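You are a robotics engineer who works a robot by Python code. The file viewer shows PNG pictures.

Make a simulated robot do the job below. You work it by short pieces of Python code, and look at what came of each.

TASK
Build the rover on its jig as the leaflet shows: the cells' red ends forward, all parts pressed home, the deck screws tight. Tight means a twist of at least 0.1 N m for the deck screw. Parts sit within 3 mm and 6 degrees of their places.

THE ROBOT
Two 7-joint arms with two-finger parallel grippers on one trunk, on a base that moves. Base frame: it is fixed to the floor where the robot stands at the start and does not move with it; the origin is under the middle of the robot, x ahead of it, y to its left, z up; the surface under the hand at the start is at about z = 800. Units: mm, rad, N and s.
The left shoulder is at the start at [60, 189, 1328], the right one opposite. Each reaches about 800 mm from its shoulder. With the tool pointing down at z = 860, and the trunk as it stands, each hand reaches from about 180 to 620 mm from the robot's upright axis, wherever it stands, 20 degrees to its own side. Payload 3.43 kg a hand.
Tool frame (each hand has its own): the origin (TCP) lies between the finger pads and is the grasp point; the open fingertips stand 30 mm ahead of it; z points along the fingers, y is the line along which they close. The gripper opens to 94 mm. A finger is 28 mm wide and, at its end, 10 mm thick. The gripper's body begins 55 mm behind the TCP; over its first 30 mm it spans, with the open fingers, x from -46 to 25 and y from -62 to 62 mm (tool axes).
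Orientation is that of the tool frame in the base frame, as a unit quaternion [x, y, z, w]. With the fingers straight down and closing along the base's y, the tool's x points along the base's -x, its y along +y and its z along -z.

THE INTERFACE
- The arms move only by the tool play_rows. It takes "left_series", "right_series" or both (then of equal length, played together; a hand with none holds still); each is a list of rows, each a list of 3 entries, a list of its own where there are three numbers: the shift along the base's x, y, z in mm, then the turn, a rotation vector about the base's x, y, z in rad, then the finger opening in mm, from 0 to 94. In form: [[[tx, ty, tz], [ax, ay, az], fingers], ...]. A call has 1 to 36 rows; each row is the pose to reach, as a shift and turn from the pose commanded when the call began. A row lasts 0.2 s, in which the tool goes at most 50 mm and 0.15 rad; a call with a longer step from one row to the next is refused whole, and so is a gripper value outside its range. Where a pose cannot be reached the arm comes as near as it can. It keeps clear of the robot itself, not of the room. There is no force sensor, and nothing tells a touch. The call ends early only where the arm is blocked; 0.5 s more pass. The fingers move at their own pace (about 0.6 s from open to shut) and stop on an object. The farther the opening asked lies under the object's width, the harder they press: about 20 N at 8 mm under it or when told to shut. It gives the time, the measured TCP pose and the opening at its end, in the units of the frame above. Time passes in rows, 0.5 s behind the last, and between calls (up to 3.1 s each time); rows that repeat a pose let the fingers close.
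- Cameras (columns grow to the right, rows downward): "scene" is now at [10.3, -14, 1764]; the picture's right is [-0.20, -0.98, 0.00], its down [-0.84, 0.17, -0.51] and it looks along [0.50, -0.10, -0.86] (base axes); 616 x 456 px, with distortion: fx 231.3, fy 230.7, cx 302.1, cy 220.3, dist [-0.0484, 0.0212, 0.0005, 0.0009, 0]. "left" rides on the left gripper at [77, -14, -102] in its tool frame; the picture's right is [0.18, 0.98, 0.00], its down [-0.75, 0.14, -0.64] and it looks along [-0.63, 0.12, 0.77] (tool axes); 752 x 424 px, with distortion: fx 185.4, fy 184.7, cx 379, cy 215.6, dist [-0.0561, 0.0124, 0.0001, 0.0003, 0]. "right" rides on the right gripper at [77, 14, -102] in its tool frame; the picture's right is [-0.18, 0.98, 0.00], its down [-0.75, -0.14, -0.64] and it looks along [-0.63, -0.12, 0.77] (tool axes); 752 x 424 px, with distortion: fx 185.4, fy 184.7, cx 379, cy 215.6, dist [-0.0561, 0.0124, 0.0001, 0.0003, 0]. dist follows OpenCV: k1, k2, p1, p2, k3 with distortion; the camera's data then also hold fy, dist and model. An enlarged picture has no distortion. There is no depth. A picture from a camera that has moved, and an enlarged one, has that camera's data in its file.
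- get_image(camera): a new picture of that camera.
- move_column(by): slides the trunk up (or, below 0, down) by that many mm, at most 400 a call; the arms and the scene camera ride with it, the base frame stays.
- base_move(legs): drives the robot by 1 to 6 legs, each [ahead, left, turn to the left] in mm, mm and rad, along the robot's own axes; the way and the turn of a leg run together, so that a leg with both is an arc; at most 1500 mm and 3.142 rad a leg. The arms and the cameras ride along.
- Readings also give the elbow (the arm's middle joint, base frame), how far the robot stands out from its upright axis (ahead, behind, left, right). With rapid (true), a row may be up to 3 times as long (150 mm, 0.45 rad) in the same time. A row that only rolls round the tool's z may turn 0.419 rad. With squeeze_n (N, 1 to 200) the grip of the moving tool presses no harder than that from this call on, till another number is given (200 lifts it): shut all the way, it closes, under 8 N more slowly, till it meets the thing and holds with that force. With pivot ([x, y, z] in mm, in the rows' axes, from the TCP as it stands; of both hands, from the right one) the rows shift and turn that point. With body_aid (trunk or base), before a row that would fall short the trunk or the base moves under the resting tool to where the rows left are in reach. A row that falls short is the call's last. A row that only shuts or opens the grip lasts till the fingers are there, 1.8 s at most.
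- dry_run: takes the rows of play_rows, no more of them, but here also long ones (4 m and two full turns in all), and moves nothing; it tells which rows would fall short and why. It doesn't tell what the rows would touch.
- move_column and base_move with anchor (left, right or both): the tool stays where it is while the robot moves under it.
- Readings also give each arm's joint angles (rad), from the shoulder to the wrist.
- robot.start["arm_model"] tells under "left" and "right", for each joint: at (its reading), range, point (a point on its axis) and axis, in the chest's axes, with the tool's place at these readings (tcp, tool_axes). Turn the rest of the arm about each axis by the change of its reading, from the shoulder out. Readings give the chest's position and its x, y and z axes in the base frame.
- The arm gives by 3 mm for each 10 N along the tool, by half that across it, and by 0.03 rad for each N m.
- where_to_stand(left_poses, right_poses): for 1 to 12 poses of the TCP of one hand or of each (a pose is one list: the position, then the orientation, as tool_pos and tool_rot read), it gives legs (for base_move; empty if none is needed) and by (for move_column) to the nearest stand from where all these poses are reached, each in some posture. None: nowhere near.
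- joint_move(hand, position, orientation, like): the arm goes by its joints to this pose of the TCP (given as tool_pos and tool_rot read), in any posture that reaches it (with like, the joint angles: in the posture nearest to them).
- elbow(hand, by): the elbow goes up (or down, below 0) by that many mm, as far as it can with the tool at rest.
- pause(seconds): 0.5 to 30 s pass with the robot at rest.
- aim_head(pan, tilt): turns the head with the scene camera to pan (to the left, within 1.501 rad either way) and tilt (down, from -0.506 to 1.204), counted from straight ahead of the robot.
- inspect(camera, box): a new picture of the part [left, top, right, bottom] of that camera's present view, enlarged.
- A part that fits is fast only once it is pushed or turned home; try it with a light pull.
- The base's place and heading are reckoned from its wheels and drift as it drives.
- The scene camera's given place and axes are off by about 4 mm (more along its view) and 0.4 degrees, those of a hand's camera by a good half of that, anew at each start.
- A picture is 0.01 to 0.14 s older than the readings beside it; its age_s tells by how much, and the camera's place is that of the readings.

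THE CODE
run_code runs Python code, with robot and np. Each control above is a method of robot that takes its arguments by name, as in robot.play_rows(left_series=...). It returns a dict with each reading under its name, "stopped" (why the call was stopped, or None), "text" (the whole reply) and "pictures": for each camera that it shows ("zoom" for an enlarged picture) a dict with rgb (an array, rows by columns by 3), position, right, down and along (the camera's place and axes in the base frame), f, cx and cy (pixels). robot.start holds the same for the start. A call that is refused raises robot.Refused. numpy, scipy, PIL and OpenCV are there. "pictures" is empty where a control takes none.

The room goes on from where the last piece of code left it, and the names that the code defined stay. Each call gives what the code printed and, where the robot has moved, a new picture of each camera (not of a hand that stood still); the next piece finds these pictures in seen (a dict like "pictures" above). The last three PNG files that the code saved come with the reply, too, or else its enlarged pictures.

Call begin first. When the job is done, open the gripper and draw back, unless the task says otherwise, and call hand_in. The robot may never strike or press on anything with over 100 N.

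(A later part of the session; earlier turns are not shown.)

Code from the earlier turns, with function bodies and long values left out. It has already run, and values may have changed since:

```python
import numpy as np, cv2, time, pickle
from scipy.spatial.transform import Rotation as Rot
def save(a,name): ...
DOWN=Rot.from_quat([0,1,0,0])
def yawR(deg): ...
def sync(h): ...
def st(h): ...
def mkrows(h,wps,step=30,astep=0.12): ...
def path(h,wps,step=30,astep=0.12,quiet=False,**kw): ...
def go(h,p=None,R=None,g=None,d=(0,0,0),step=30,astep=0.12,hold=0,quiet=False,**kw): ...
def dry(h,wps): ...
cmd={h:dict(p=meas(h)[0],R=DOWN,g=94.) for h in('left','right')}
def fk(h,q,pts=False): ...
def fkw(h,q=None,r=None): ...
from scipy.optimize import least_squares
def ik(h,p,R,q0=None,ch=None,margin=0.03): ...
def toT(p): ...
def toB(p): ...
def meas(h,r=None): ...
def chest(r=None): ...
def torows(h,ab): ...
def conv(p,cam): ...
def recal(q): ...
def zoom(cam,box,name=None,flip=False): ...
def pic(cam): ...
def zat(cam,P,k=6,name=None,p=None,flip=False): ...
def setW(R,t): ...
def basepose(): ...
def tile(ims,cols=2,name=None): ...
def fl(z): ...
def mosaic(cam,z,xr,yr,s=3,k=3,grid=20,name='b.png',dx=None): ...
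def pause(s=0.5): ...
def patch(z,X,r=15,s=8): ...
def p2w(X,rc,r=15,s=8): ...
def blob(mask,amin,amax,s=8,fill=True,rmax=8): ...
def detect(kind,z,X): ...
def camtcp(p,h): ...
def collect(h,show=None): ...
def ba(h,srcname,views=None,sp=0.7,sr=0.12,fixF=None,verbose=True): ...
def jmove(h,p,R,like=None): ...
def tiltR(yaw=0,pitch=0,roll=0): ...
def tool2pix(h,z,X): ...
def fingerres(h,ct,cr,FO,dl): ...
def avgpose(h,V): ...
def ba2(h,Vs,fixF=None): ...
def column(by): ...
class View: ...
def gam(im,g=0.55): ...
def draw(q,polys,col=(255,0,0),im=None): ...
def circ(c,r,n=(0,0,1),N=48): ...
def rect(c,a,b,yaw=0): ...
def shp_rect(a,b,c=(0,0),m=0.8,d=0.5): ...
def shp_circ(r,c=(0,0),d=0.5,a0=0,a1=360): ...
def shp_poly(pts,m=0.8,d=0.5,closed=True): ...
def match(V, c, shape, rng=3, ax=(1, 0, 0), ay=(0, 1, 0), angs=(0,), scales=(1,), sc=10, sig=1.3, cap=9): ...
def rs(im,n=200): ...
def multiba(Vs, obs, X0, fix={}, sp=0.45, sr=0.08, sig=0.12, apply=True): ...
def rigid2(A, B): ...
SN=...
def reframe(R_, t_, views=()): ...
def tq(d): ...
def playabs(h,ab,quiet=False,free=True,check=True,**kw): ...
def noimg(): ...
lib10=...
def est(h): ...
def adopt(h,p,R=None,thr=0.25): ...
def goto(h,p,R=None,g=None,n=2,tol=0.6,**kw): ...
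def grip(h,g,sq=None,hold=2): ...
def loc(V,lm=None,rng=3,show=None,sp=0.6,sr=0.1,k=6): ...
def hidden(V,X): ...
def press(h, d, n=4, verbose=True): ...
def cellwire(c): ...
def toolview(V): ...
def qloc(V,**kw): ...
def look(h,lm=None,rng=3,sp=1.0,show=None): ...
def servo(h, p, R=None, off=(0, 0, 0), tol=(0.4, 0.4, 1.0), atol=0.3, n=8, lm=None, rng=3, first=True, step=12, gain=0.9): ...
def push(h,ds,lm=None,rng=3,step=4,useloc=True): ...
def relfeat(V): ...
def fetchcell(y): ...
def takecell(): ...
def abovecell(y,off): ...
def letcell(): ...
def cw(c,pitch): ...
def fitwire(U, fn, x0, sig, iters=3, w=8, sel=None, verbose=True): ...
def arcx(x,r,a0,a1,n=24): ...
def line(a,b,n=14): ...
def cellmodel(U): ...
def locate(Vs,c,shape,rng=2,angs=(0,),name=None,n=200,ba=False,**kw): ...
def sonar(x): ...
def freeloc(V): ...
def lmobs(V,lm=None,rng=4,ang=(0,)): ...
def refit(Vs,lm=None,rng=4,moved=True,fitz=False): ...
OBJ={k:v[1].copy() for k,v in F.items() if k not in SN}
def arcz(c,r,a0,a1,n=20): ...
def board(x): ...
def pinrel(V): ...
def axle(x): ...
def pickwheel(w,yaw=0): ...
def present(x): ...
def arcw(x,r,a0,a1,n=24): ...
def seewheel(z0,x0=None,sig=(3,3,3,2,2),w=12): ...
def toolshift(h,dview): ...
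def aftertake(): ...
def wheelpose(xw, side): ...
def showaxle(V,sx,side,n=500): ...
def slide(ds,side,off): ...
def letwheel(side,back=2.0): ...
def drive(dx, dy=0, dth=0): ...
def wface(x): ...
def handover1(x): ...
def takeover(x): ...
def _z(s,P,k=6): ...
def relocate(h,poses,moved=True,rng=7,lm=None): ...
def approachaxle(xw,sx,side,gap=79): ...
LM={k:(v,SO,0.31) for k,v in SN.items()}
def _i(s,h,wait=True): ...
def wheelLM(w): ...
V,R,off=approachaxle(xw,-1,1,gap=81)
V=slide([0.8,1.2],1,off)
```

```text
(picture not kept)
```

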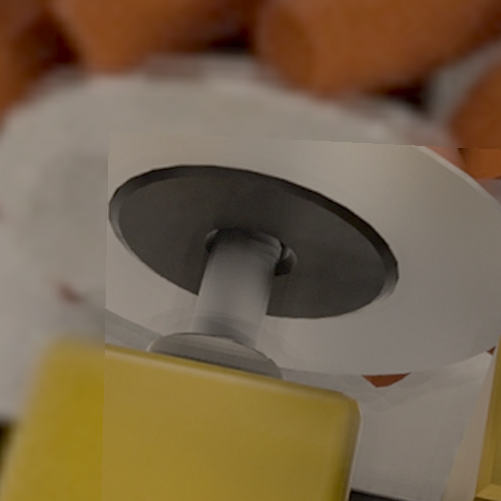

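```python
def wiggle(h,a,b,r=1.0,turns=2,n=6,adv=(0,0,0)):
    c=cmd[h]; a=np.array(a,float); b=np.array(b,float); N=turns*n
    ab=[(c['p']+r*(a*np.cos(2*np.pi*i/n)+b*np.sin(2*np.pi*i/n))+np.array(adv,float)*(i+1)/N,c['R'],c['g']) for i in range(N)]+[(c['p']+np.array(adv,float),c['R'],c['g'])]
    return playabs(h,ab,quiet=True,free=False,check=False)
go('left',d=[0,0.6,0.3],quiet=True,free=False,check=False)
wiggle('left',[1,0,0],[0,0,1.3],1.1)
V=slide([0.3],1,off); save(showaxle(V,-1,1,400),'a.png')
```

```text
cmd [-71.12  86.03 867.14] read [-71.05  85.84 868.11] lag -0.2 face rel [-70.99  69.68 851.64] drot [-0.    0.09 -0.17] {'sNL': 0.42, 'sFL': 0.43} gap 60.6
at 873 s; pictures: scene, n.png, a.png
```

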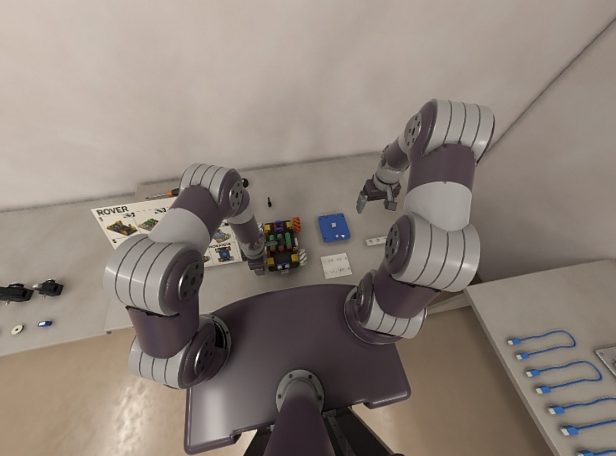

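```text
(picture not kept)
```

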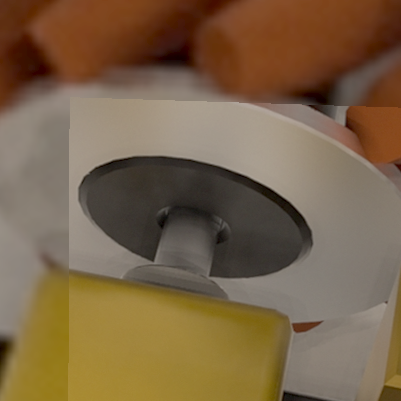

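```python
V=slide([1.5,1.5,1.5,1.5,1.5,1.5,1.2,1.0],1,off)
assert abs((V.p+V.R.apply(off))[1])<62.6
V=letwheel(1,back=-2.0)
go('left',p=[-90,110,1030],R=yawR(60),g=90,astep=0.14,quiet=True)
go('left',p=[-110,250,1100],R=DOWN,astep=0.14,quiet=True)
sync('right'); go('right',p=[0,-200,1000],quiet=True)
Vs=relocate('right',[([10,-20,950],0),([0,20,945],0)],rng=7)
def hubgaps(lst=((-1,1),(1,1),(1,-1),(-1,-1)),z=930,lm=None):
    ims=[]
    for sx,s in lst:
        go('right',p=[sx*71+66,s*60.5-14,z],quiet=True); V=look('right',rng=4,lm=lm); adopt('right',V.p)
        go('right',p=[sx*71+66,s*60.5-14,z],quiet=True); V=look('right',rng=4,lm=lm)
        V.cover([[sx*71,s*61,852]],6); print(V.o); ims.append(gam(V.plane([sx*71,s*61,852],[0,-s,0],[1,0,0],8,15,16,1),0.5))
    return ims
tile(hubgaps(),4,'a.png')
```

```text
cmd [-71.12  84.53 867.14] read [-71.83  85.01 867.95] lag 0.5 face rel [-71.04  68.36 851.7 ] drot [-0.    0.09 -0.18] {'sNL': 0.41, 'sFL': 0.41} gap 60.6
cmd [-71.12  83.03 867.14] read [-71.27  83.96 867.83] lag 0.9 face rel [-71.08  67.36 851.77] drot [-0.01  0.08 -0.2 ] {'sNL': 0.44, 'sFL': 0.41} gap 60.6
cmd [-71.12  81.53 867.14] read [-71.76  82.15 868.05] lag 0.6 face rel [-71.15  65.67 851.8 ] drot [-0.    0.11 -0.22] {'sNL': 0.42, 'sFL': 0.42} gap 60.6
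cmd [-71.12  80.03 867.14] read [-72.24  80.86 867.01] lag 0.8 face rel [-71.16  64.78 851.76] drot [-0.02  0.15 -0.43] {'sNL': 0.47, 'sFL': 0.43} gap 60.6
cmd [-71.12  78.53 867.14] read [-71.72  78.4  868.45] lag -0.1 face rel [-71.27  62.59 851.93] drot [-0.    0.18 -0.3 ] {'sNL': 0.43, 'sFL': 0.42} gap 60.6
cmd [-71.12  77.03 867.14] read [-70.61  76.93 867.89] lag -0.1 face rel [-71.17  61.5  851.86] drot [-0.01  0.18 -0.39] {'sNL': 0.44, 'sFL': 0.43} gap 60.6
cmd [-71.12  75.83 867.14] read [-71.5   77.6  868.08] lag 1.8 face rel [-71.19  61.57 852.2 ] drot [-0.01  0.15 -0.33] {'sNL': 0.45, 'sFL': 0.44} gap 60.6
cmd [-71.12  74.83 867.14] read [-71.34  77.24 868.05] lag 2.4 face rel [-71.24  61.54 852.34] drot [-0.01  0.19 -0.49] {'sNL': 0.46, 'sFL': 0.42} gap 60.6
left gap 71.7
loc {'sNL': 0.42, 'sFL': 0.4} E [ 1.16  0.35  0.2   0.    0.02 -0.32] res [0.22 0.17] tcp [-70.91  79.83 957.33] rot [ 1.64 -1.36 89.08]
refit yaw 0.71 t [-0.38 -0.41 -0.  ] res [0.01 0.04 0.02 0.05 0.02 0.04] [['sNL', 'sNR', 'sFR'], ['sNL', 'sNR', 'sFL']]
[ -82.85   60.64 1032.11]
[  59.12   61.75 1032.41]
[  58.62  -59.59 1032.1 ]
[ -82.91  -59.99 1030.95]
at 907 s; pictures: scene, right, left, n.png, a.png
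```

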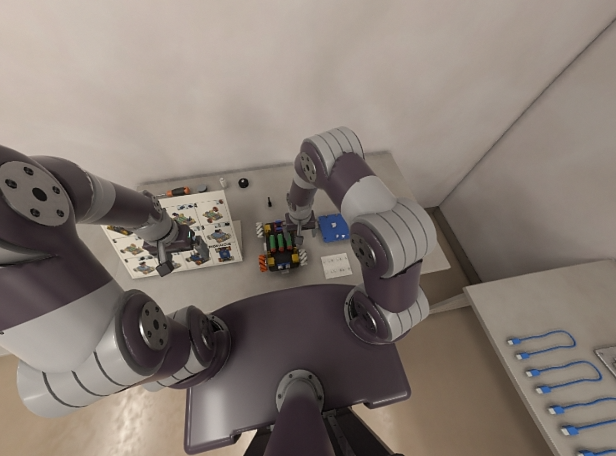

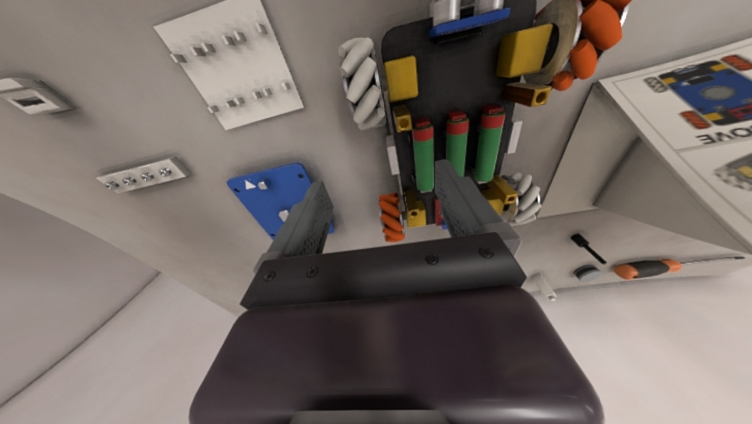

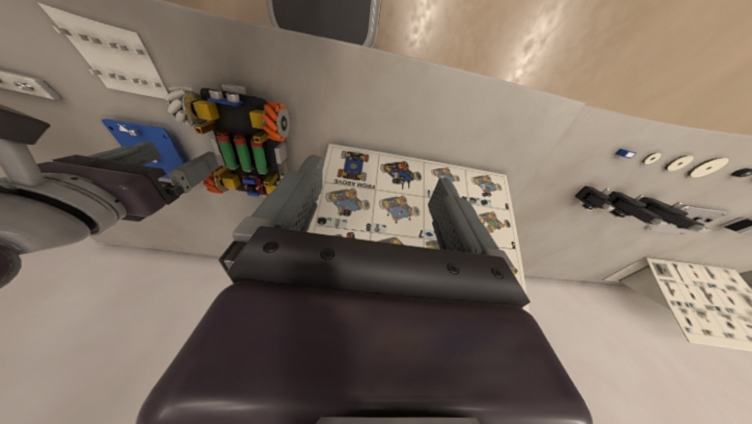

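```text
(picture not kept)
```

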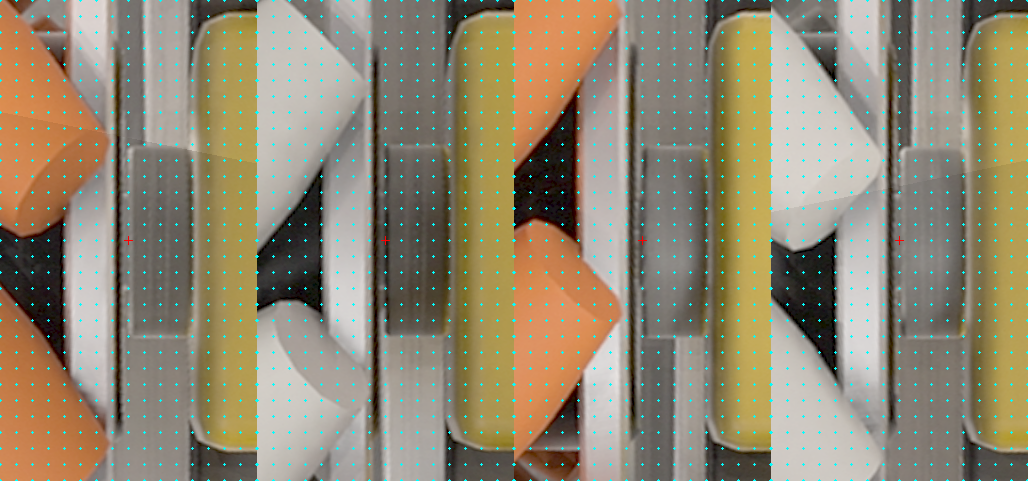

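```python
SV3=[]
for p_,yaw in [([-85,20,935],-80),([-20,-15,930],0),([-85,-20,935],80),([40,-15,935],0),([40,20,935],-85),([40,-20,935],85)]:
    go('right',p=p_,R=yawR(yaw),g=94,astep=0.14,quiet=True); V=View('right'); lmobs(V,None,5)
    if p_[0]<0: V.area(866,(-110,-85),(-24,24),6)
    else: V.area(855,(-36,100),(-42,42),5)
    SV3.append(V)
refit(SV3); adopt('right',SV3[-1].p,SV3[-1].R)
X,ms=locate(SV3[:3],[-94,0,871.8],shp_rect(4,44),angs=np.arange(-2,2.01,0.1))
locate(SV3[3:],[76,0,850.2],shp_rect(44,38),angs=np.arange(-2,2.1,0.25))
tile([gam(V.plane([0,0,853],[0,-1,0],[1,0,0],44,40,6,5),0.7) for V in SV3[3:]],3,'a.png')
```

```text
refit yaw -0.05 t [-0.6  0.  -0. ] res [0.07 0.04 0.03 0.06 0.07 0.05 0.03 0.06 0.02 0.03 0.05 0.05 0.02 0.03 0.02 0.04 0.01 0.03] [['sNL', 'sNR', 'sFL'], ['sNL', 'sNR', 'sFR'], ['sNL', 'sNR', 'sFR'], ['sNL', 'sNR', 'sFR'], ['sNL', 'sFL', 'sFR'], ['sNR', 'sFL', 'sFR']]
X [-93.98  -0.03 871.79] res [0.04 0.03 0.01] ang [-0.5, -0.5, -0.2] scale [1.0, 1.0, 1.0] score [0.45, 0.4, 0.5]
X [ 76.94  -0.44 849.91] res [0.43 1.11 0.78] ang [0.5, 0.75, 0.75] scale [1.0, 1.0, 1.0] score [0.45, 0.12, 0.39]
at 928 s; pictures: scene, right, n.png, a.png
```

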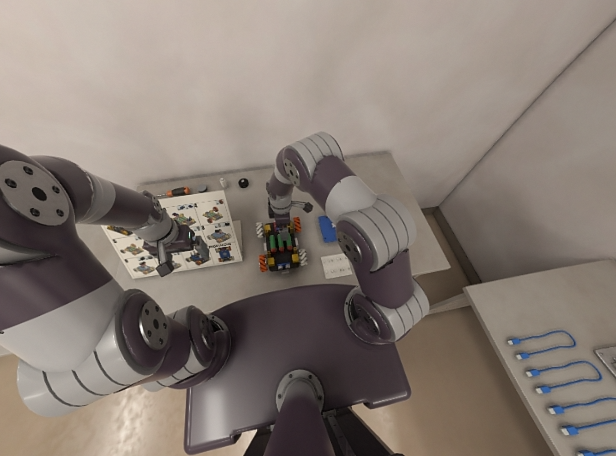

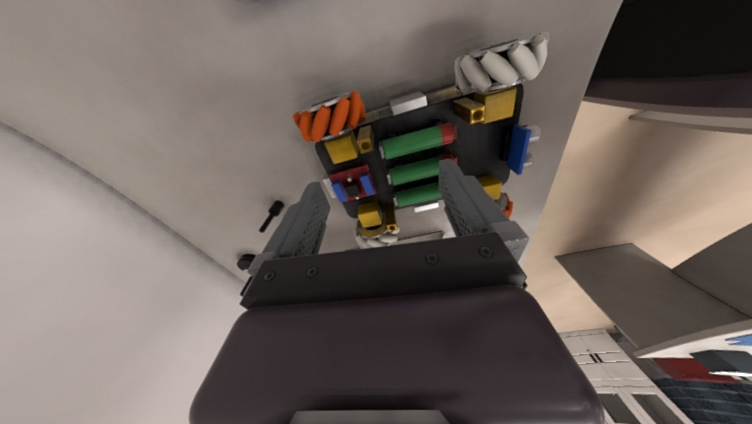

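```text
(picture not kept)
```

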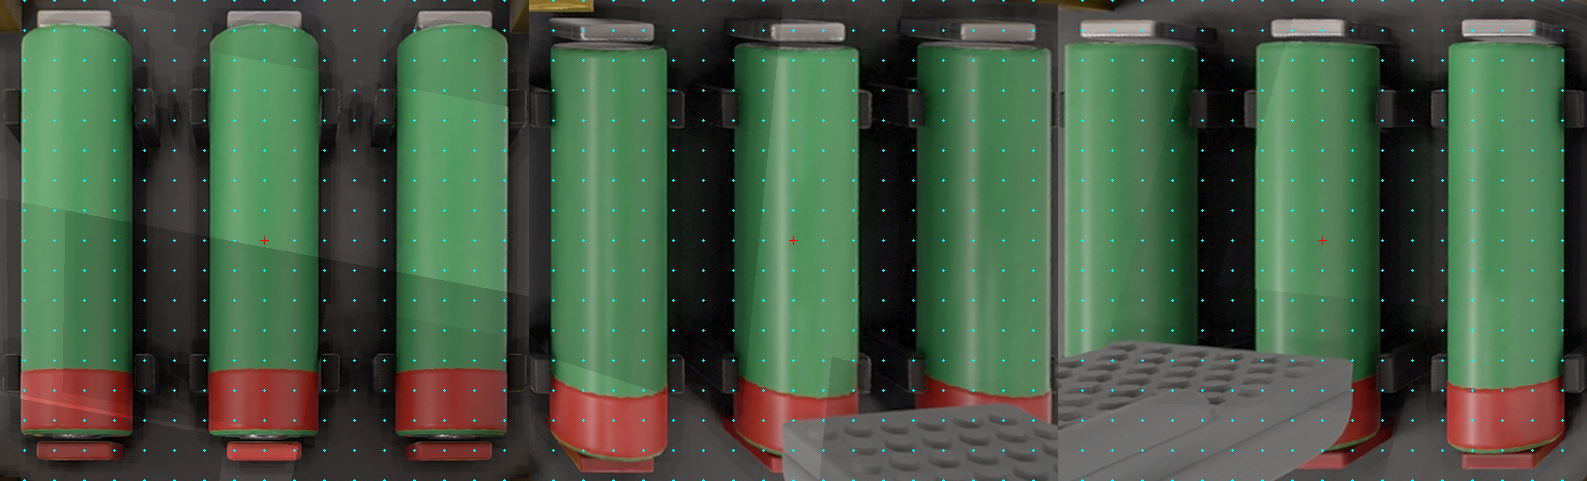

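```python
print(OBJ['h1'],OBJ['h4'])
dc=(OBJ['h1']+OBJ['h4'])/2
DV=[]
go('right',p=[40,-120,950],R=yawR(45),astep=0.14,quiet=True)
for p_,yaw in [(dc+[20,-14,100],0),(dc+[0,0,100],80),(dc+[0,0,100],-85),(dc+[-10,10,100],-170)]:
    try: go('right',p=p_,R=yawR(yaw),astep=0.14,quiet=True)
    except RuntimeError: continue
    V=View('right'); V.area(822,(dc[0]-70,dc[0]+70),(dc[1]-62,dc[1]+62),4.5); DV.append(V)
HO=shp_circ(3.5)
X0={k:np.r_[OBJ[k][:2],820.4] for k in ('h1','h2','h3','h4')}
tile([gam(V.at([dc[0],dc[1],820.4],72,4.5,10),0.7) for V in DV[:3]],3,'a.png')
```

```text
[   6.49 -282.75  817.36] [  96.27 -184.63  817.47]
at 943 s; pictures: scene, right, n.png, a.png
```

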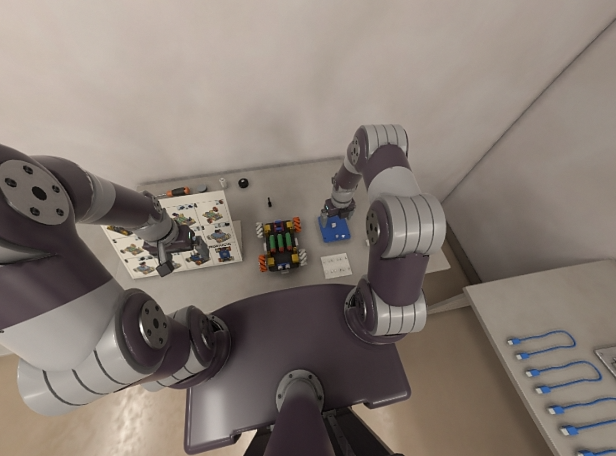

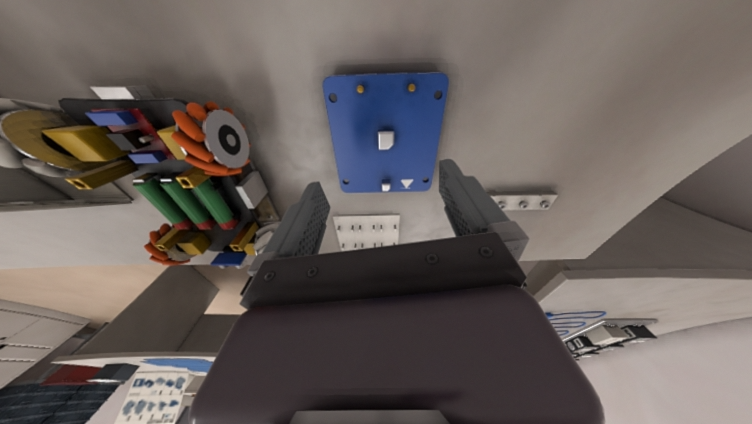

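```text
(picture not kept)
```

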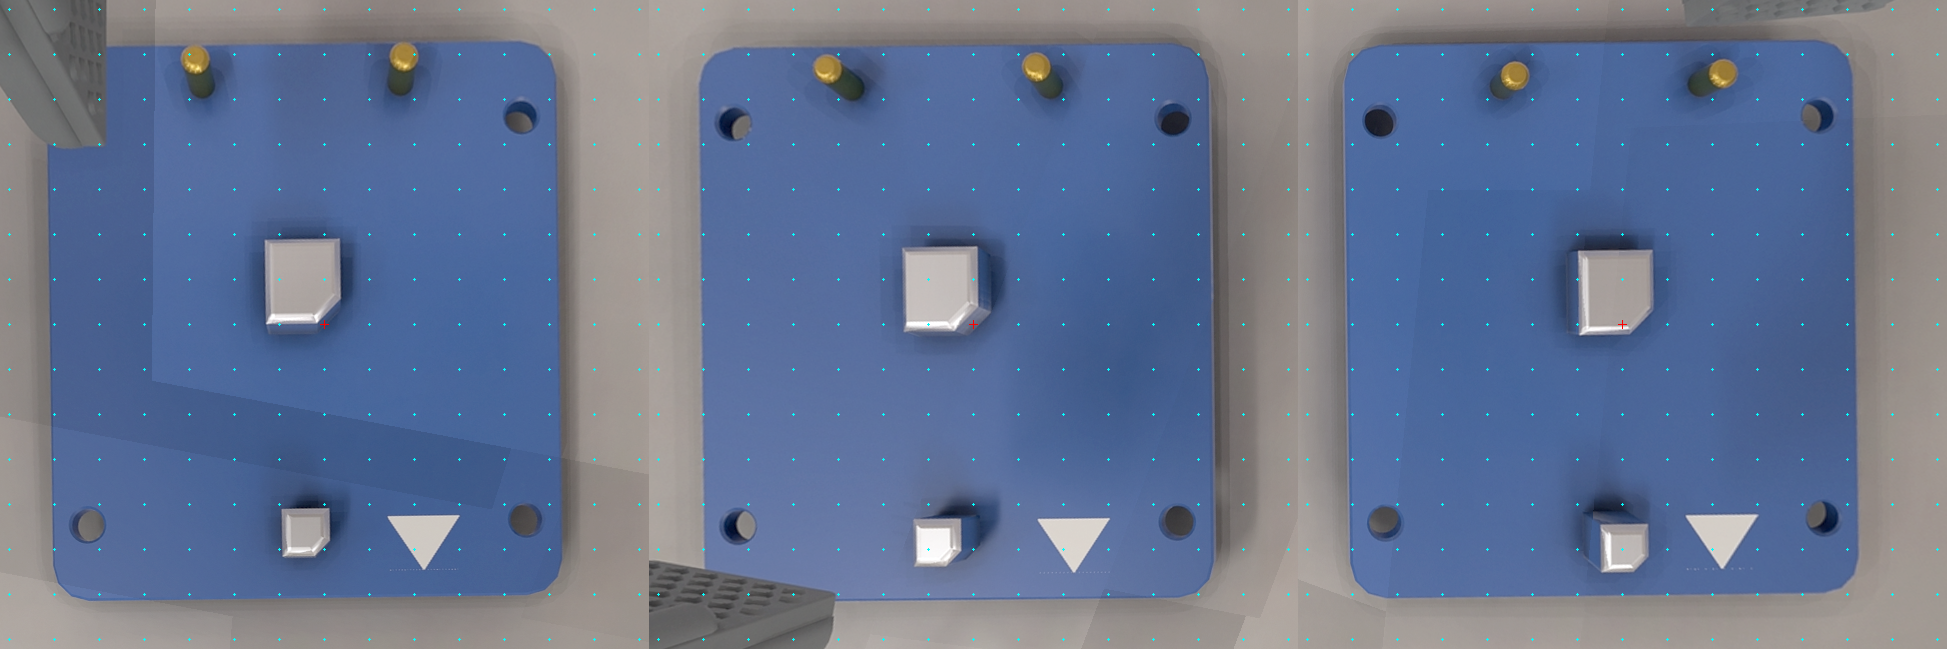

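```python
dc=np.array([dc[0]+0.6,dc[1]+4.2,820.4]); Rd=Rot.from_euler('z',0.7,degrees=True)
TRI=shp_poly([(4,8),(4,-8),(-8,0)])
PEGA=shp_poly([(9,8),(9,-8),(-4,-8),(-9,-3),(-9,8)]); PEGB=shp_poly([(5,5),(5,-5),(-2.2,-5),(-5,-2.2),(-5,5)])
HO=np.vstack([shp_circ(3.95)])
DF={'hNL':([-45,49,0],HO),'hNR':([-45,-49,0],HO),'hFL':([45,49,0],HO),'hFR':([45,-49,0],HO),'tri':([-48,-26,0],TRI),'pegA':([6,0,7.5],PEGA),'pegB':([-46,0,8],PEGB),'aL':([52,22,11],shp_circ(2.9)),'aR':([52,-22,11],shp_circ(2.9))}
X0={k:dc+Rd.apply(v[0]) for k,v in DF.items()}
for it in range(2):
    obs=[];ims=[]
    for V in DV:
        o={}
        for k,(p_,sh) in DF.items():
            if hidden(V,X0[k]) or not V.sees(circ(X0[k],8),2): continue
            P,a,s_,sco,im=match(V,X0[k],sh,3 if it==0 else 1,angs=(0.7,))
            if sco>0.15: o[k]=P
            if V is DV[0]: ims.append(rs(im,170))
        obs.append(o)
    X0,E,res=multiba(DV,obs,X0)
print(res.round(2)); 
R_,t_=rigid2([[-45,49,0],[-45,-49,0],[45,49,0],[45,-49,0]],[X0[k] for k in ('hNL','hNR','hFL','hFR')]); print(np.degrees(R_.as_rotvec()),t_)
DL={k:R_.inv().apply(v-t_) for k,v in X0.items()}; print(DL); dR,dt=R_,t_
tile(ims,9,'a.png')
```

```text
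[0.03 0.01 0.22 0.07 0.05 0.03 0.09 0.07 0.03 0.11 0.18 0.26 0.09 0.03 0.06 0.05 0.05 0.04 0.03 0.29 0.47 0.04 0.05 0.05 0.03 0.01 0.04 0.15 0.29 0.11 0.05
 0.03 0.08 0.04 0.02]
[0.   0.   0.64] [  52.04 -229.18  820.1 ]
{'hNL': array([-44.9 ,  48.82,   0.17]), 'hNR': array([-44.89, -48.93,   0.25]), 'hFL': array([45.  , 48.93, -0.64]), 'hFR': array([ 44.79, -48.82,   0.22]), 'tri': array([-47.67, -26.01,   0.55]), 'pegA': array([ 6.22, -0.13,  7.95]), 'pegB': array([-47.6 ,  -0.16,  10.94]), 'aL': array([52.11, 21.8 , 10.98]), 'aR': array([ 52.14, -22.04,  10.92])}
at 943 s; pictures: a.png
```

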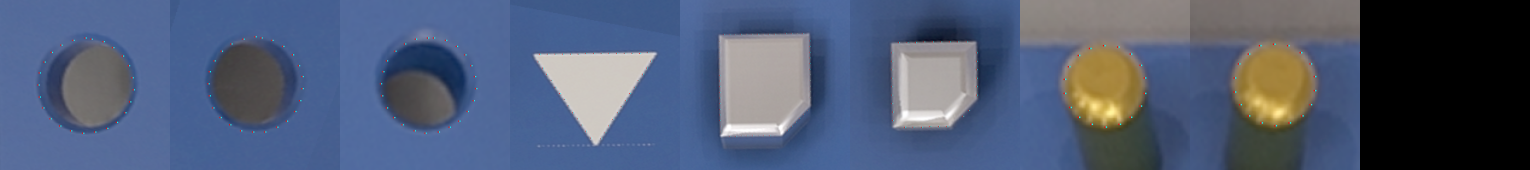

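```python
MOT=shp_rect(25.6,21.6,m=3)
for nm,c in (('mNL',[-71,46,863]),('mNR',[-71,-46,863])):
    X,ms=locate(SV3[:3],c,MOT,name='b.png' if nm=='mNL' else None); LM[nm]=(X,MOT,0.3)
LM['sonar']=(np.array([-93.98,0,871.8]),shp_rect(4,44),0.3)
LM2={k:LM[k] for k in ('mNL','mNR','sonar')}
def rotshape(sh,a):
    c,s=np.cos(np.radians(a)),np.sin(np.radians(a)); M=np.array([[c,-s],[s,c]]); return np.c_[sh[:,:2]@M.T,sh[:,2:]@M.T]
def deckLM(R_,t_,keys=('tri','pegA','pegB','aL','aR')):
    a=np.degrees(R_.as_rotvec()[2]); return {k:(R_.apply(DL[k])+t_,rotshape(DF[k][1],a),0.25) for k in keys}
lm=deckLM(dR,dt); pa=lm['pegA'][0]; Rg_=yawR(0.64)
go('right',p=[pa[0],pa[1],915],R=yawR(-80),astep=0.14,quiet=True,g=34)
go('right',p=[pa[0],pa[1],900],R=Rg_,astep=0.14,quiet=True)
V=look('right',lm=lm,rng=4); adopt('right',V.p,V.R)
V=servo('right',[pa[0],pa[1],865],Rg_,lm=lm,tol=(0.8,0.6,1.5))
V=servo('right',[pa[0],pa[1],851.7],Rg_,lm=lm,tol=(1.0,0.5,0.5),step=5)
print(V.msg)
V.cover([pa],6); save(gam(V.virt(pa,30,400,up=(1,0,0)),0.7),'a.png')
```

```text
X [-71.22  45.31 862.53] res [0.14 0.18 0.16] ang [0.0, 0.0, 0.0] scale [1.0, 1.0, 1.0] score [0.52, 0.31, 0.38]
X [-71.23 -45.22 862.59] res [0.24 0.34 0.17] ang [0.0, 0.0, 0.0] scale [1.0, 1.0, 1.0] score [0.4, 0.31, 0.47]
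servo 1 err [0.18 0.2  0.43] rot [-0.03 -0.07  0.18] tcp [  58.43 -229.04  865.43] loc {'tri': 0.7, 'pegA': 0.65, 'pegB': 0.62, 'aR': 0.45} gap 33.9
servo 3 err [-0.64 -0.    0.19] rot [0.01 0.02 0.18] tcp [  57.61 -229.24  851.89] loc {'tri': 0.72, 'pegA': 0.62, 'pegB': 0.63, 'aR': 0.47} gap 33.9
loc {'tri': 0.72, 'pegA': 0.62, 'pegB': 0.63, 'aR': 0.47} E [ 0.5  -0.23  0.4   0.    0.01  0.01] res [0.02 0.08 0.02 0.05] tcp [  57.61 -229.24  851.89] rot [0.01 0.02 0.82]
at 956 s; pictures: scene, right, b.png, n.png, a.png
```

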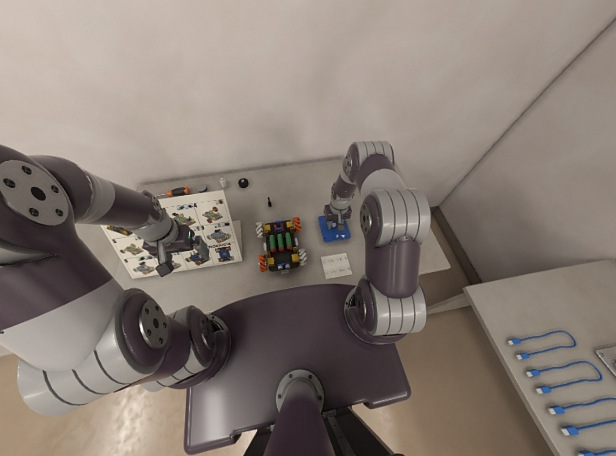

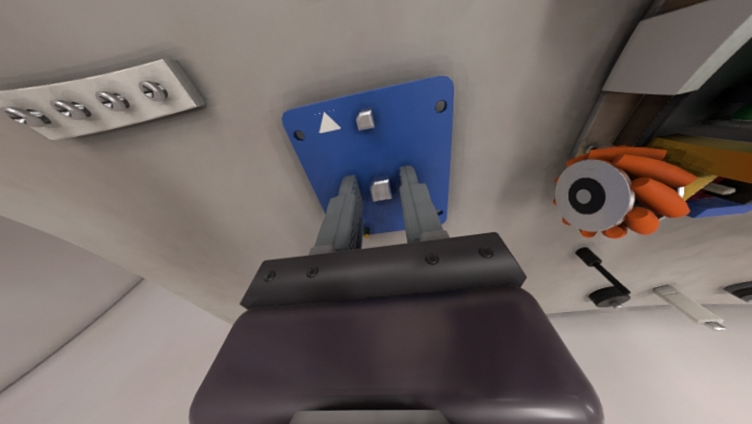

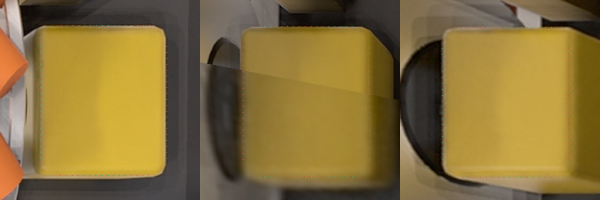

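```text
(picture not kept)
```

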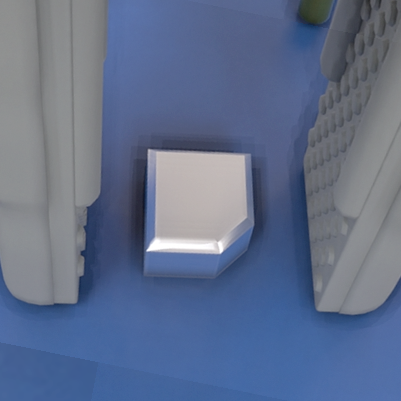

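```python
g=grip('right',0); assert 13<g<17
go('right',d=[0,0,8],step=3,free=False); go('right',d=[0,0,15],step=6,free=False)
def inhand(h,feats,R0,t0,rng=3,sig=(3,3,3,2,2,2)):
    # feats: name -> (local point, shape); pose in 'toolview' axes
    V=View(h); 
    for k,(p_,sh) in feats.items(): V.cover([V.p+(V.R*DOWN.inv()).apply(R0.apply(p_)+t0)],6,m=90)
    U=toolview(V); R,t=R0,np.array(t0,float)
    for it in range(2):
        o={}; sc={}
        for k,(p_,sh) in feats.items():
            X=R.apply(p_)+t
            if hidden(U,X) or not U.sees(circ(X,6),2): continue
            P,a,s_,sco,im=match(U,X,sh,rng if it==0 else 1.0,ax=R.apply([1,0,0]),ay=R.apply([0,1,0])); sc[k]=round(sco,2)
            if sco>0.2: o[k]=(P-U.o)/np.linalg.norm(P-U.o)
        def f(x):
            Rx=Rot.from_rotvec(np.radians(x[3:]))*R0
            return np.r_[np.ravel([np.cross(Rx.apply(feats[k][0])+x[:3]-U.o,v) for k,v in o.items()])/0.08,(x[:3]-t0)/np.array(sig[:3]),x[3:]/np.array(sig[3:])]
        s=least_squares(f,np.r_[t,np.degrees((R*R0.inv()).as_rotvec())],loss='soft_l1'); t=s.x[:3]; R=Rot.from_rotvec(np.radians(s.x[3:]))*R0
    print('inhand',t,'rot',np.degrees(R.as_rotvec()),sc,'res',np.abs(s.fun[:-6]).max().round(2)*0.08)
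    return R,t,U
DL['hNL']=np.array([-44.9,48.9,0.3]); DL['hNR']=np.array([-44.9,-48.9,0.3])
DFt={k:(DL[k],DF[k][1]) for k in ('tri','pegA','pegB','aR','aL','hNL','hNR')}
Rh,th,U=inhand('right',DFt,Rot.identity(),[-5.6,0,-31.8])
q=U.virt([-15,0,-32],75,600,up=(1,0,0))
save(draw(q,[Rh.apply(circ([sx*45,sy*49,0.3],3.9))+th for sx in(1,-1) for sy in (1,-1)]+[Rh.apply(rect([0,0,0.3],124,114))+th],(255,255,0)),'a.png')
```

```text
right gap 15.3
right meas [  57.8  -228.91  859.6 ] err [ 0.19  0.33 -0.29] roterr(deg) [-0.01 -0.02 -0.25] gap 15.3 stopped None t 958.4
right meas [  56.6 -230.3  873.7] err [-1.01 -1.06 -1.19] roterr(deg) [-0.01 -0.02 -0.25] gap 15.3 stopped None t 959.2
inhand [ -5.28  -0.1  -31.86] rot [-0.16  0.04 -0.33] {'tri': 0.7, 'pegA': 0.36, 'pegB': 0.62, 'hNL': 0.38, 'hNR': 0.3} res 0.5408
at 960 s; pictures: scene, right, n.png, a.png
```

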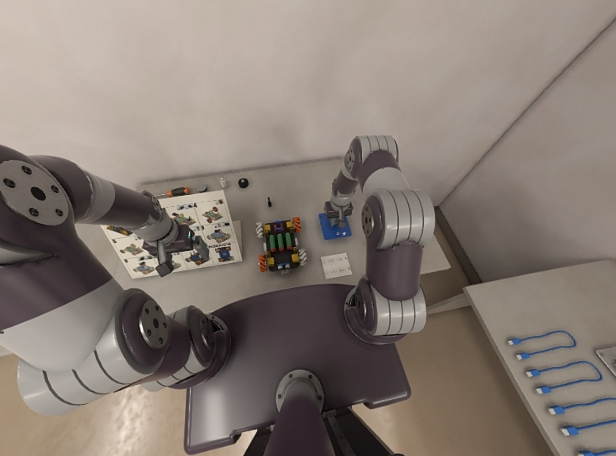

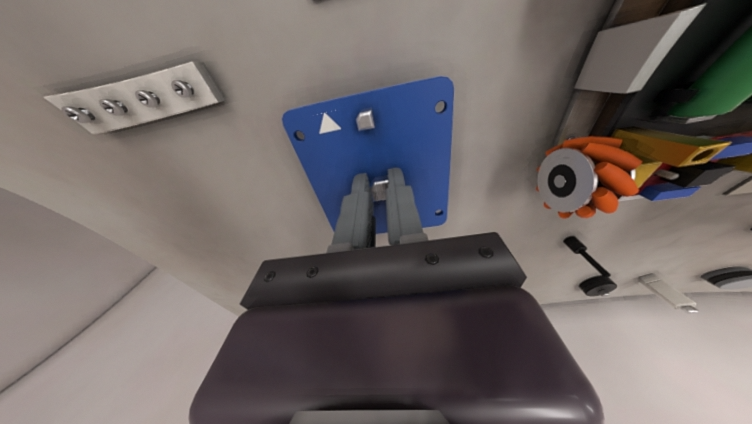

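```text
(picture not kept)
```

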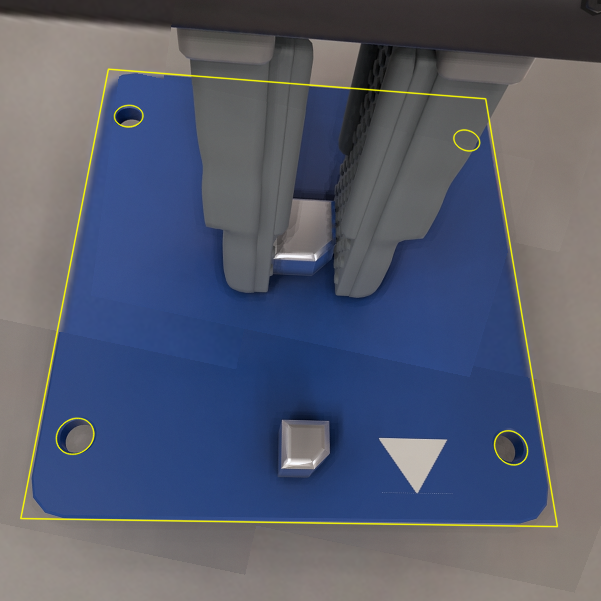

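```python
DL['hFL']=np.array([44.95,48.9,0.3])
DFt={k:(DL[k],DF[k][1]) for k in ('tri','pegB','hNL','hNR','hFL')}
Rh,th,U=inhand('right',DFt,Rh,th)
go('right',d=[0,0,85],step=12,quiet=True)
go('right',p=[20,-100,960],R=DOWN,step=15,quiet=True)
a=zat('scene',[52,-229,810],5)
go('right',p=[5.3,0,955],step=15,quiet=True)
V=look('right',lm=LM2,rng=4,show='b.png'); print(V.msg); adopt('right',V.p,V.R)
save(a['rgb'],'a.png')
```

```text
inhand [ -5.29   0.11 -31.79] rot [-0.19  0.02 -0.18] {'tri': 0.72, 'pegB': 0.63, 'hNL': 0.37, 'hNR': 0.31, 'hFL': 0.29} res 0.12960000000000002
loc {'mNL': 0.44, 'mNR': 0.42} E [-0.46 -0.75  2.41 -0.02  0.02  0.03] res [0.04 0.05] tcp [  3.21  -0.65 956.02] rot [ 0.04  0.   -0.12]
at 967 s; pictures: scene, right, n.png, b.png, a.png
```

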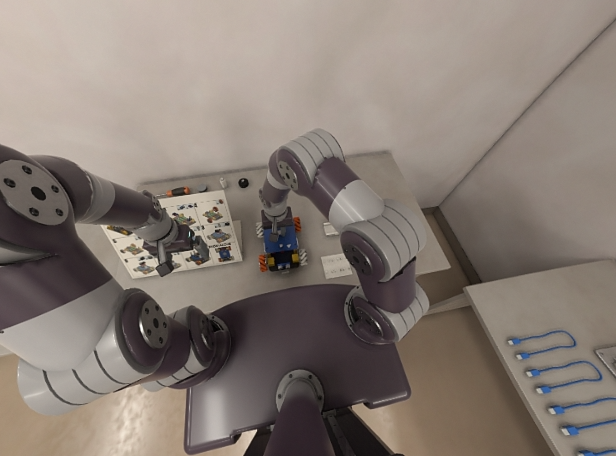

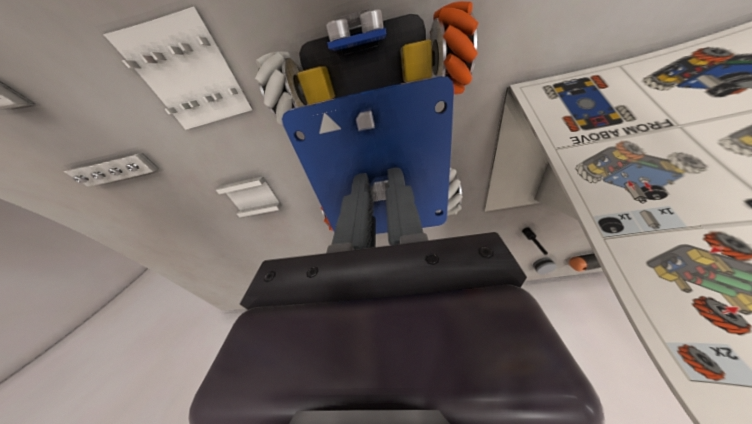

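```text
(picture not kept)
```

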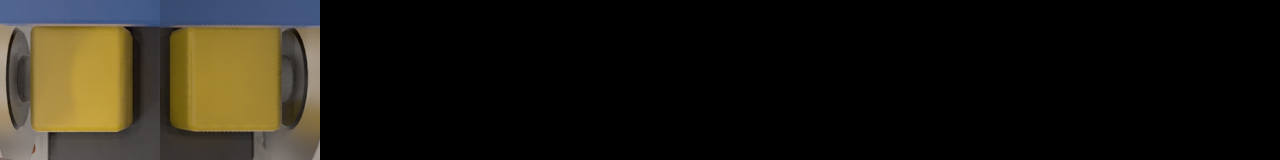

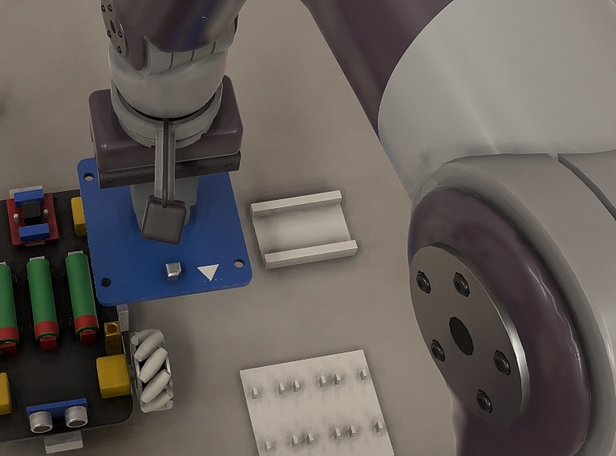

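```python
SON=np.vstack([shp_poly([(2,-21),(2,21)],closed=False),shp_poly([(-2,-21),(-2,21)],closed=False),shp_poly([(-2,22),(2,22)],closed=False,m=0.3,d=0.15),shp_poly([(-2,-22),(2,-22)],closed=False,m=0.3,d=0.15)])
def sees2(V,X,shape): return V.sees(np.c_[X[0]+shape[:,0],X[1]+shape[:,1],np.full(len(shape),X[2])],2)
src=lib10[lib10.index('def loc('):lib10.index('def hidden(')].replace("if not V.sees(circ(X,r),2): continue","if not sees2(V,X,shape): continue"); exec(src)
def mshape(s): return np.vstack([shp_poly([(-10,s*11.3),(10,s*11.3)],closed=False,d=0.25),shp_poly([(-12.8,-8),(-12.8,8)],closed=False),shp_poly([(12.8,-8),(12.8,8)],closed=False)])
for nm,s in (('mNL',1),('mNR',-1)):
    ms=[match(V,[-71.2,s*45.5,862.5],mshape(s),2) for V in SV3[:3]]; print([(m[0],round(m[3],2)) for m in ms]); LM2[nm]=(ms[1][0],mshape(s),0.3)
LM2['sonar']=(np.array([-93.98,0,871.8]),SON,0.3)
Rdk=Rh.inv()*DOWN; doff=DOWN.inv().apply(th)
V=look('right',lm=LM2,rng=4); print(V.msg); adopt('right',V.p,V.R)
V=servo('right',[0,0,897],Rdk,off=doff,lm=LM2,tol=(0.6,0.6,1.5),step=8); print(V.msg)
V=servo('right',[0,0,889.0],Rdk,off=doff,lm=LM2,tol=(0.3,0.3,0.7),step=3); print(V.msg)
def thru(V,keys=('sNL','sNR'),z=881,sc=28,r=6):
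    ims=[]
    for k in keys:
        X=SN[k].copy(); X[2]=z; V.cover([X],6,120); im=gam(V.plane(X,[0,-1,0],[1,0,0],r,r,sc),0.5); c=im.shape[0]//2
        cv2.circle(im,(c,c),int(3.3*sc),(0,255,255),1,cv2.LINE_AA); ims.append(im)
    return ims
tile(thru(V),2,'a.png')
```

```text
[(array([-71.07,  46.01, 862.5 ]), 0.5), (array([-71.19,  45.05, 862.5 ]), 0.37), (array([-71.32,  44.88, 862.5 ]), 0.51)]
[(array([-71.08, -45.05, 862.5 ]), 0.55), (array([-71.24, -44.36, 862.5 ]), 0.32), (array([-71.24, -45.89, 862.5 ]), 0.44)]
loc {'mNL': 0.48, 'mNR': 0.48, 'sonar': 0.42} E [-0.43 -0.82 -0.26  0.02 -0.   -0.03] res [0.16 0.13 0.25] tcp [  3.45  -0.71 953.29] rot [ 0.09 -0.02 -0.18]
servo 5 err [ 0.18 -0.2   0.11] rot [0.17 0.07 0.03] tcp [  5.5   -0.49 928.89] loc {'mNL': 0.46, 'mNR': 0.46, 'sonar': 0.46} gap 15.3
loc {'mNL': 0.46, 'mNR': 0.46, 'sonar': 0.46} E [-0.16  0.9  -0.59  0.06  0.   -0.  ] res [0.11 0.14 0.53] tcp [  5.5   -0.49 928.89] rot [0.36 0.05 0.2 ]
servo 8 err [-0.12  0.63 -0.48] rot [ 0.01 -0.1   0.14] tcp [  5.11   0.44 920.32] loc {'mNL': 0.38, 'mNR': 0.4, 'sonar': 0.5} gap 15.3
loc {'mNL': 0.38, 'mNR': 0.4, 'sonar': 0.5} E [-0.38  0.22 -0.74  0.04 -0.01 -0.02] res [0.08 0.12 0.17] tcp [  5.11   0.44 920.32] rot [ 0.2  -0.12  0.31]
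at 984 s; pictures: scene, right, n.png, a.png
```

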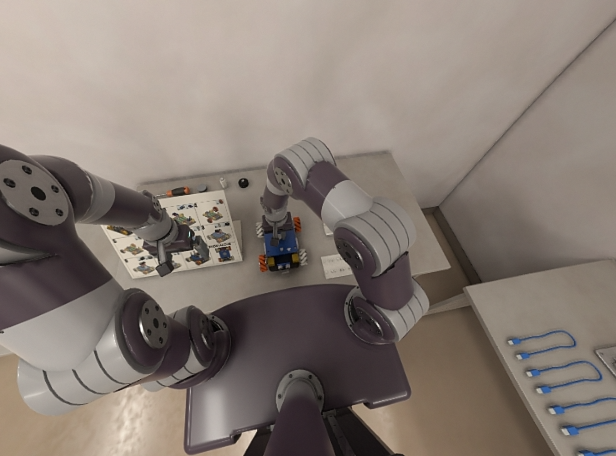

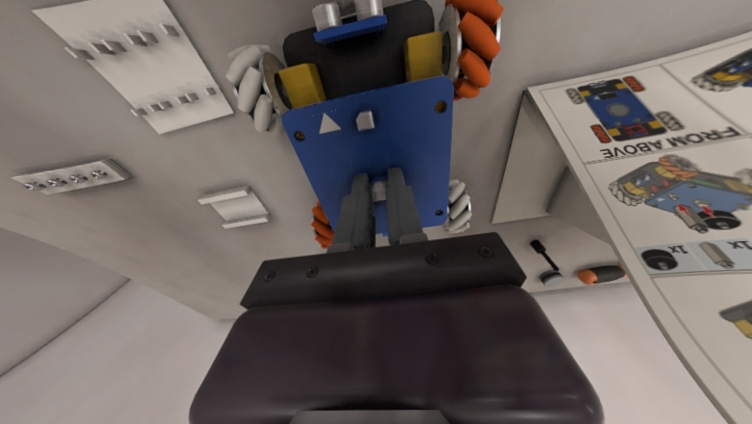

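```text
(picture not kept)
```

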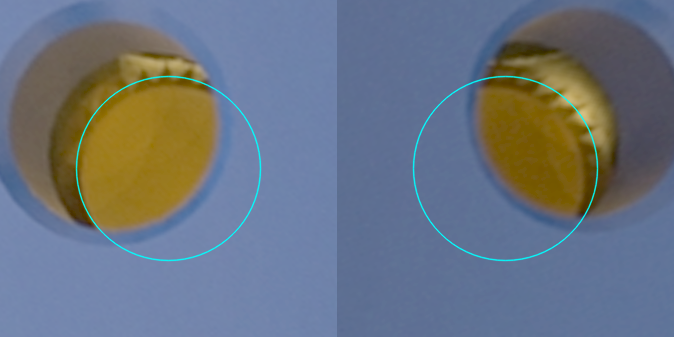

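```python
def deckerr():
    V=look('right',lm=LM2,rng=3); c=V.p+V.R.apply(doff); a=np.degrees((V.R*Rdk.inv()).as_rotvec()); print('deck',c,'rot',a,'cmd',cmd['right']['p']); return V,c,a
go('right',d=[0.1,-0.6,-0.8],quiet=True,check=False,free=False); V,c,a=deckerr()
for i in range(6):
    if abs(c[0])<0.25 and abs(c[1])<0.25: break
    go('right',d=[-c[0]*0.8,-c[1]*0.8,0],quiet=True,check=False,free=False); V,c,a=deckerr()
for i in range(2):
    go('right',d=[-c[0]*0.5,-c[1]*0.5,-1.2],quiet=True,check=False,free=False); V,c,a=deckerr()
tile(thru(V),2,'a.png')
```

```text
deck [ -0.12   0.62 888.49] rot [ 0.01 -0.1   0.13] cmd [  5.21  -0.16 919.52]
deck [ -0.42  -0.07 889.32] rot [-0.04 -0.05  0.14] cmd [  5.3   -0.66 919.52]
deck [  1.42   0.24 889.21] rot [ 0.03 -0.05  0.09] cmd [  5.64  -0.6  919.52]
deck [  0.21   0.06 889.09] rot [-0.12 -0.11  0.17] cmd [  4.5   -0.79 919.52]
deck [  0.2   -0.85 888.52] rot [-0.05 -0.12  0.17] cmd [  4.39  -0.82 918.32]
deck [  0.06  -0.44 887.14] rot [-0.09 -0.02  0.15] cmd [  4.29  -0.4  917.12]
at 990 s; pictures: scene, n.png, a.png
```

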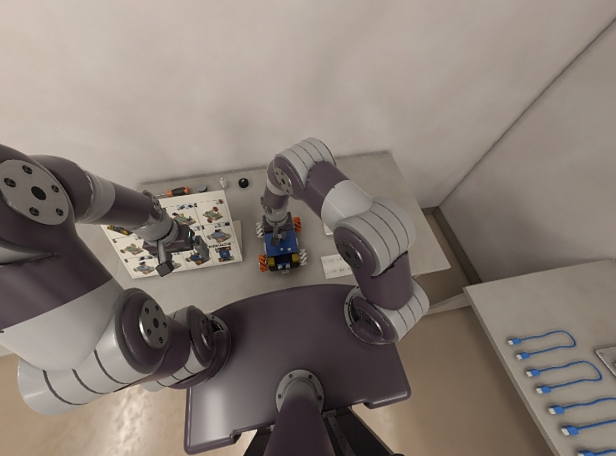

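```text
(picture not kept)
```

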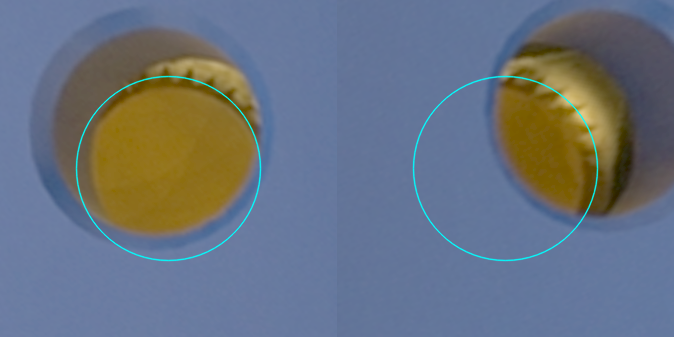

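```python
for i in range(3):
    go('right',d=[0,0.1,-1.3],quiet=True,check=False,free=False); V,c,a=deckerr()
Rh2,th2,U=inhand('right',DFt,Rh,th)
tile(thru(V),2,'a.png')
```

```text
deck [  0.02  -0.46 887.15] rot [-0.08 -0.04  0.15] cmd [  4.29  -0.3  915.82]
deck [  0.02  -0.45 887.13] rot [-0.08 -0.05  0.14] cmd [  4.29  -0.2  914.52]
deck [  0.02  -0.45 887.13] rot [-0.08 -0.09  0.14] cmd [  4.29  -0.1  913.22]
inhand [ -5.21   0.08 -31.57] rot [-0.48  0.07  0.03] {'tri': 0.67, 'pegB': 0.67, 'hNL': 0.4, 'hNR': 0.32, 'hFL': 0.39} res 0.2096
at 993 s; pictures: scene, n.png, a.png
```

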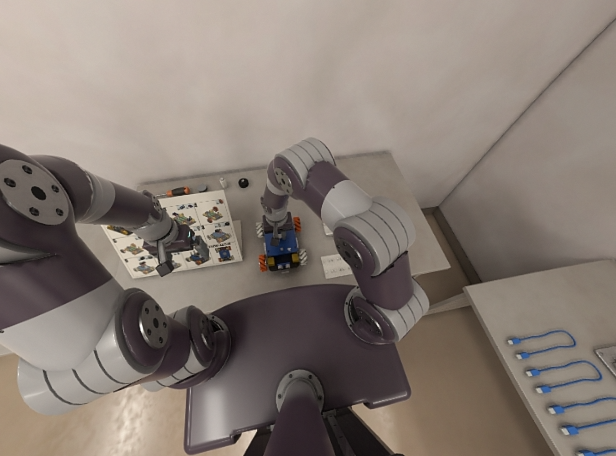

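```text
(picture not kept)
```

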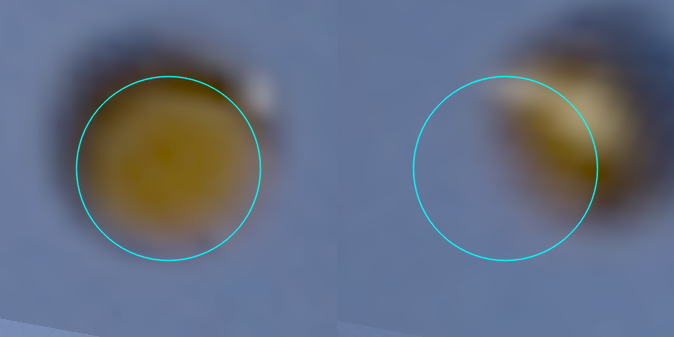

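```python
go('right',d=[0,0,3.2],quiet=True,check=False,free=False)
grip('right',30)
go('right',d=[0,0,30],step=6,free=False,quiet=True)
go('right',g=94,hold=2,quiet=True,free=False)
LD=deckLM(Rot.identity(),np.array([0,0,886.9]))
V=look('right',lm=LD,rng=3); adopt('right',V.p,V.R); print(V.msg)
def downholes(z=945):
    ims=[]
    for k in ('sNR','sFR','sFL','sNL'):
        X=SN[k]
        go('right',p=[X[0]+78.5,X[1]-13.5,z],R=DOWN,quiet=True); V=View('right'); V.zoom(X,6)
        im=gam(V.plane([X[0],X[1],884],[0,-1,0],[1,0,0],6,6,32),0.5); ims.append(im); print(k,V.o-X)
    return ims
tile(downholes(),4,'a.png')
```

```text
right gap 30.5
loc {'tri': 0.63, 'pegA': 0.67, 'pegB': 0.66, 'aL': 0.49, 'aR': 0.49} E [ 0.61  0.45 -1.62  0.02 -0.01 -0.39] res [0.05 0.02 0.07 0.07 0.05] tcp [  4.65   0.15 948.15] rot [ 0.44 -0.11 -0.  ]
sNR [  0.52  -3.16 167.62]
sFR [ -1.15  -0.86 166.49]
sFL [ -1.75  -2.68 166.31]
sNL [ -0.88   0.12 170.75]
at 1004 s; pictures: scene, right, n.png, a.png
```

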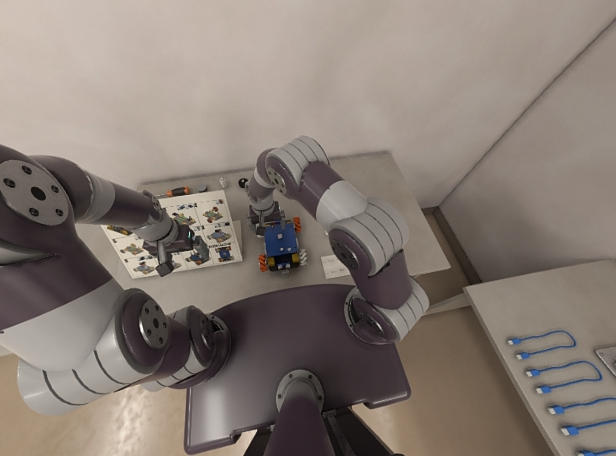

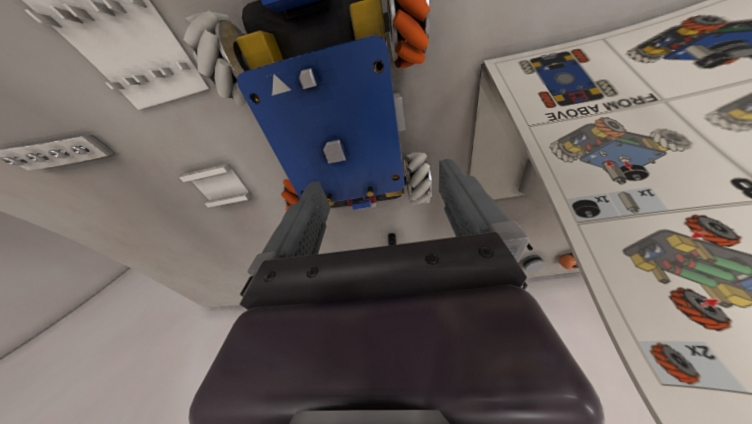

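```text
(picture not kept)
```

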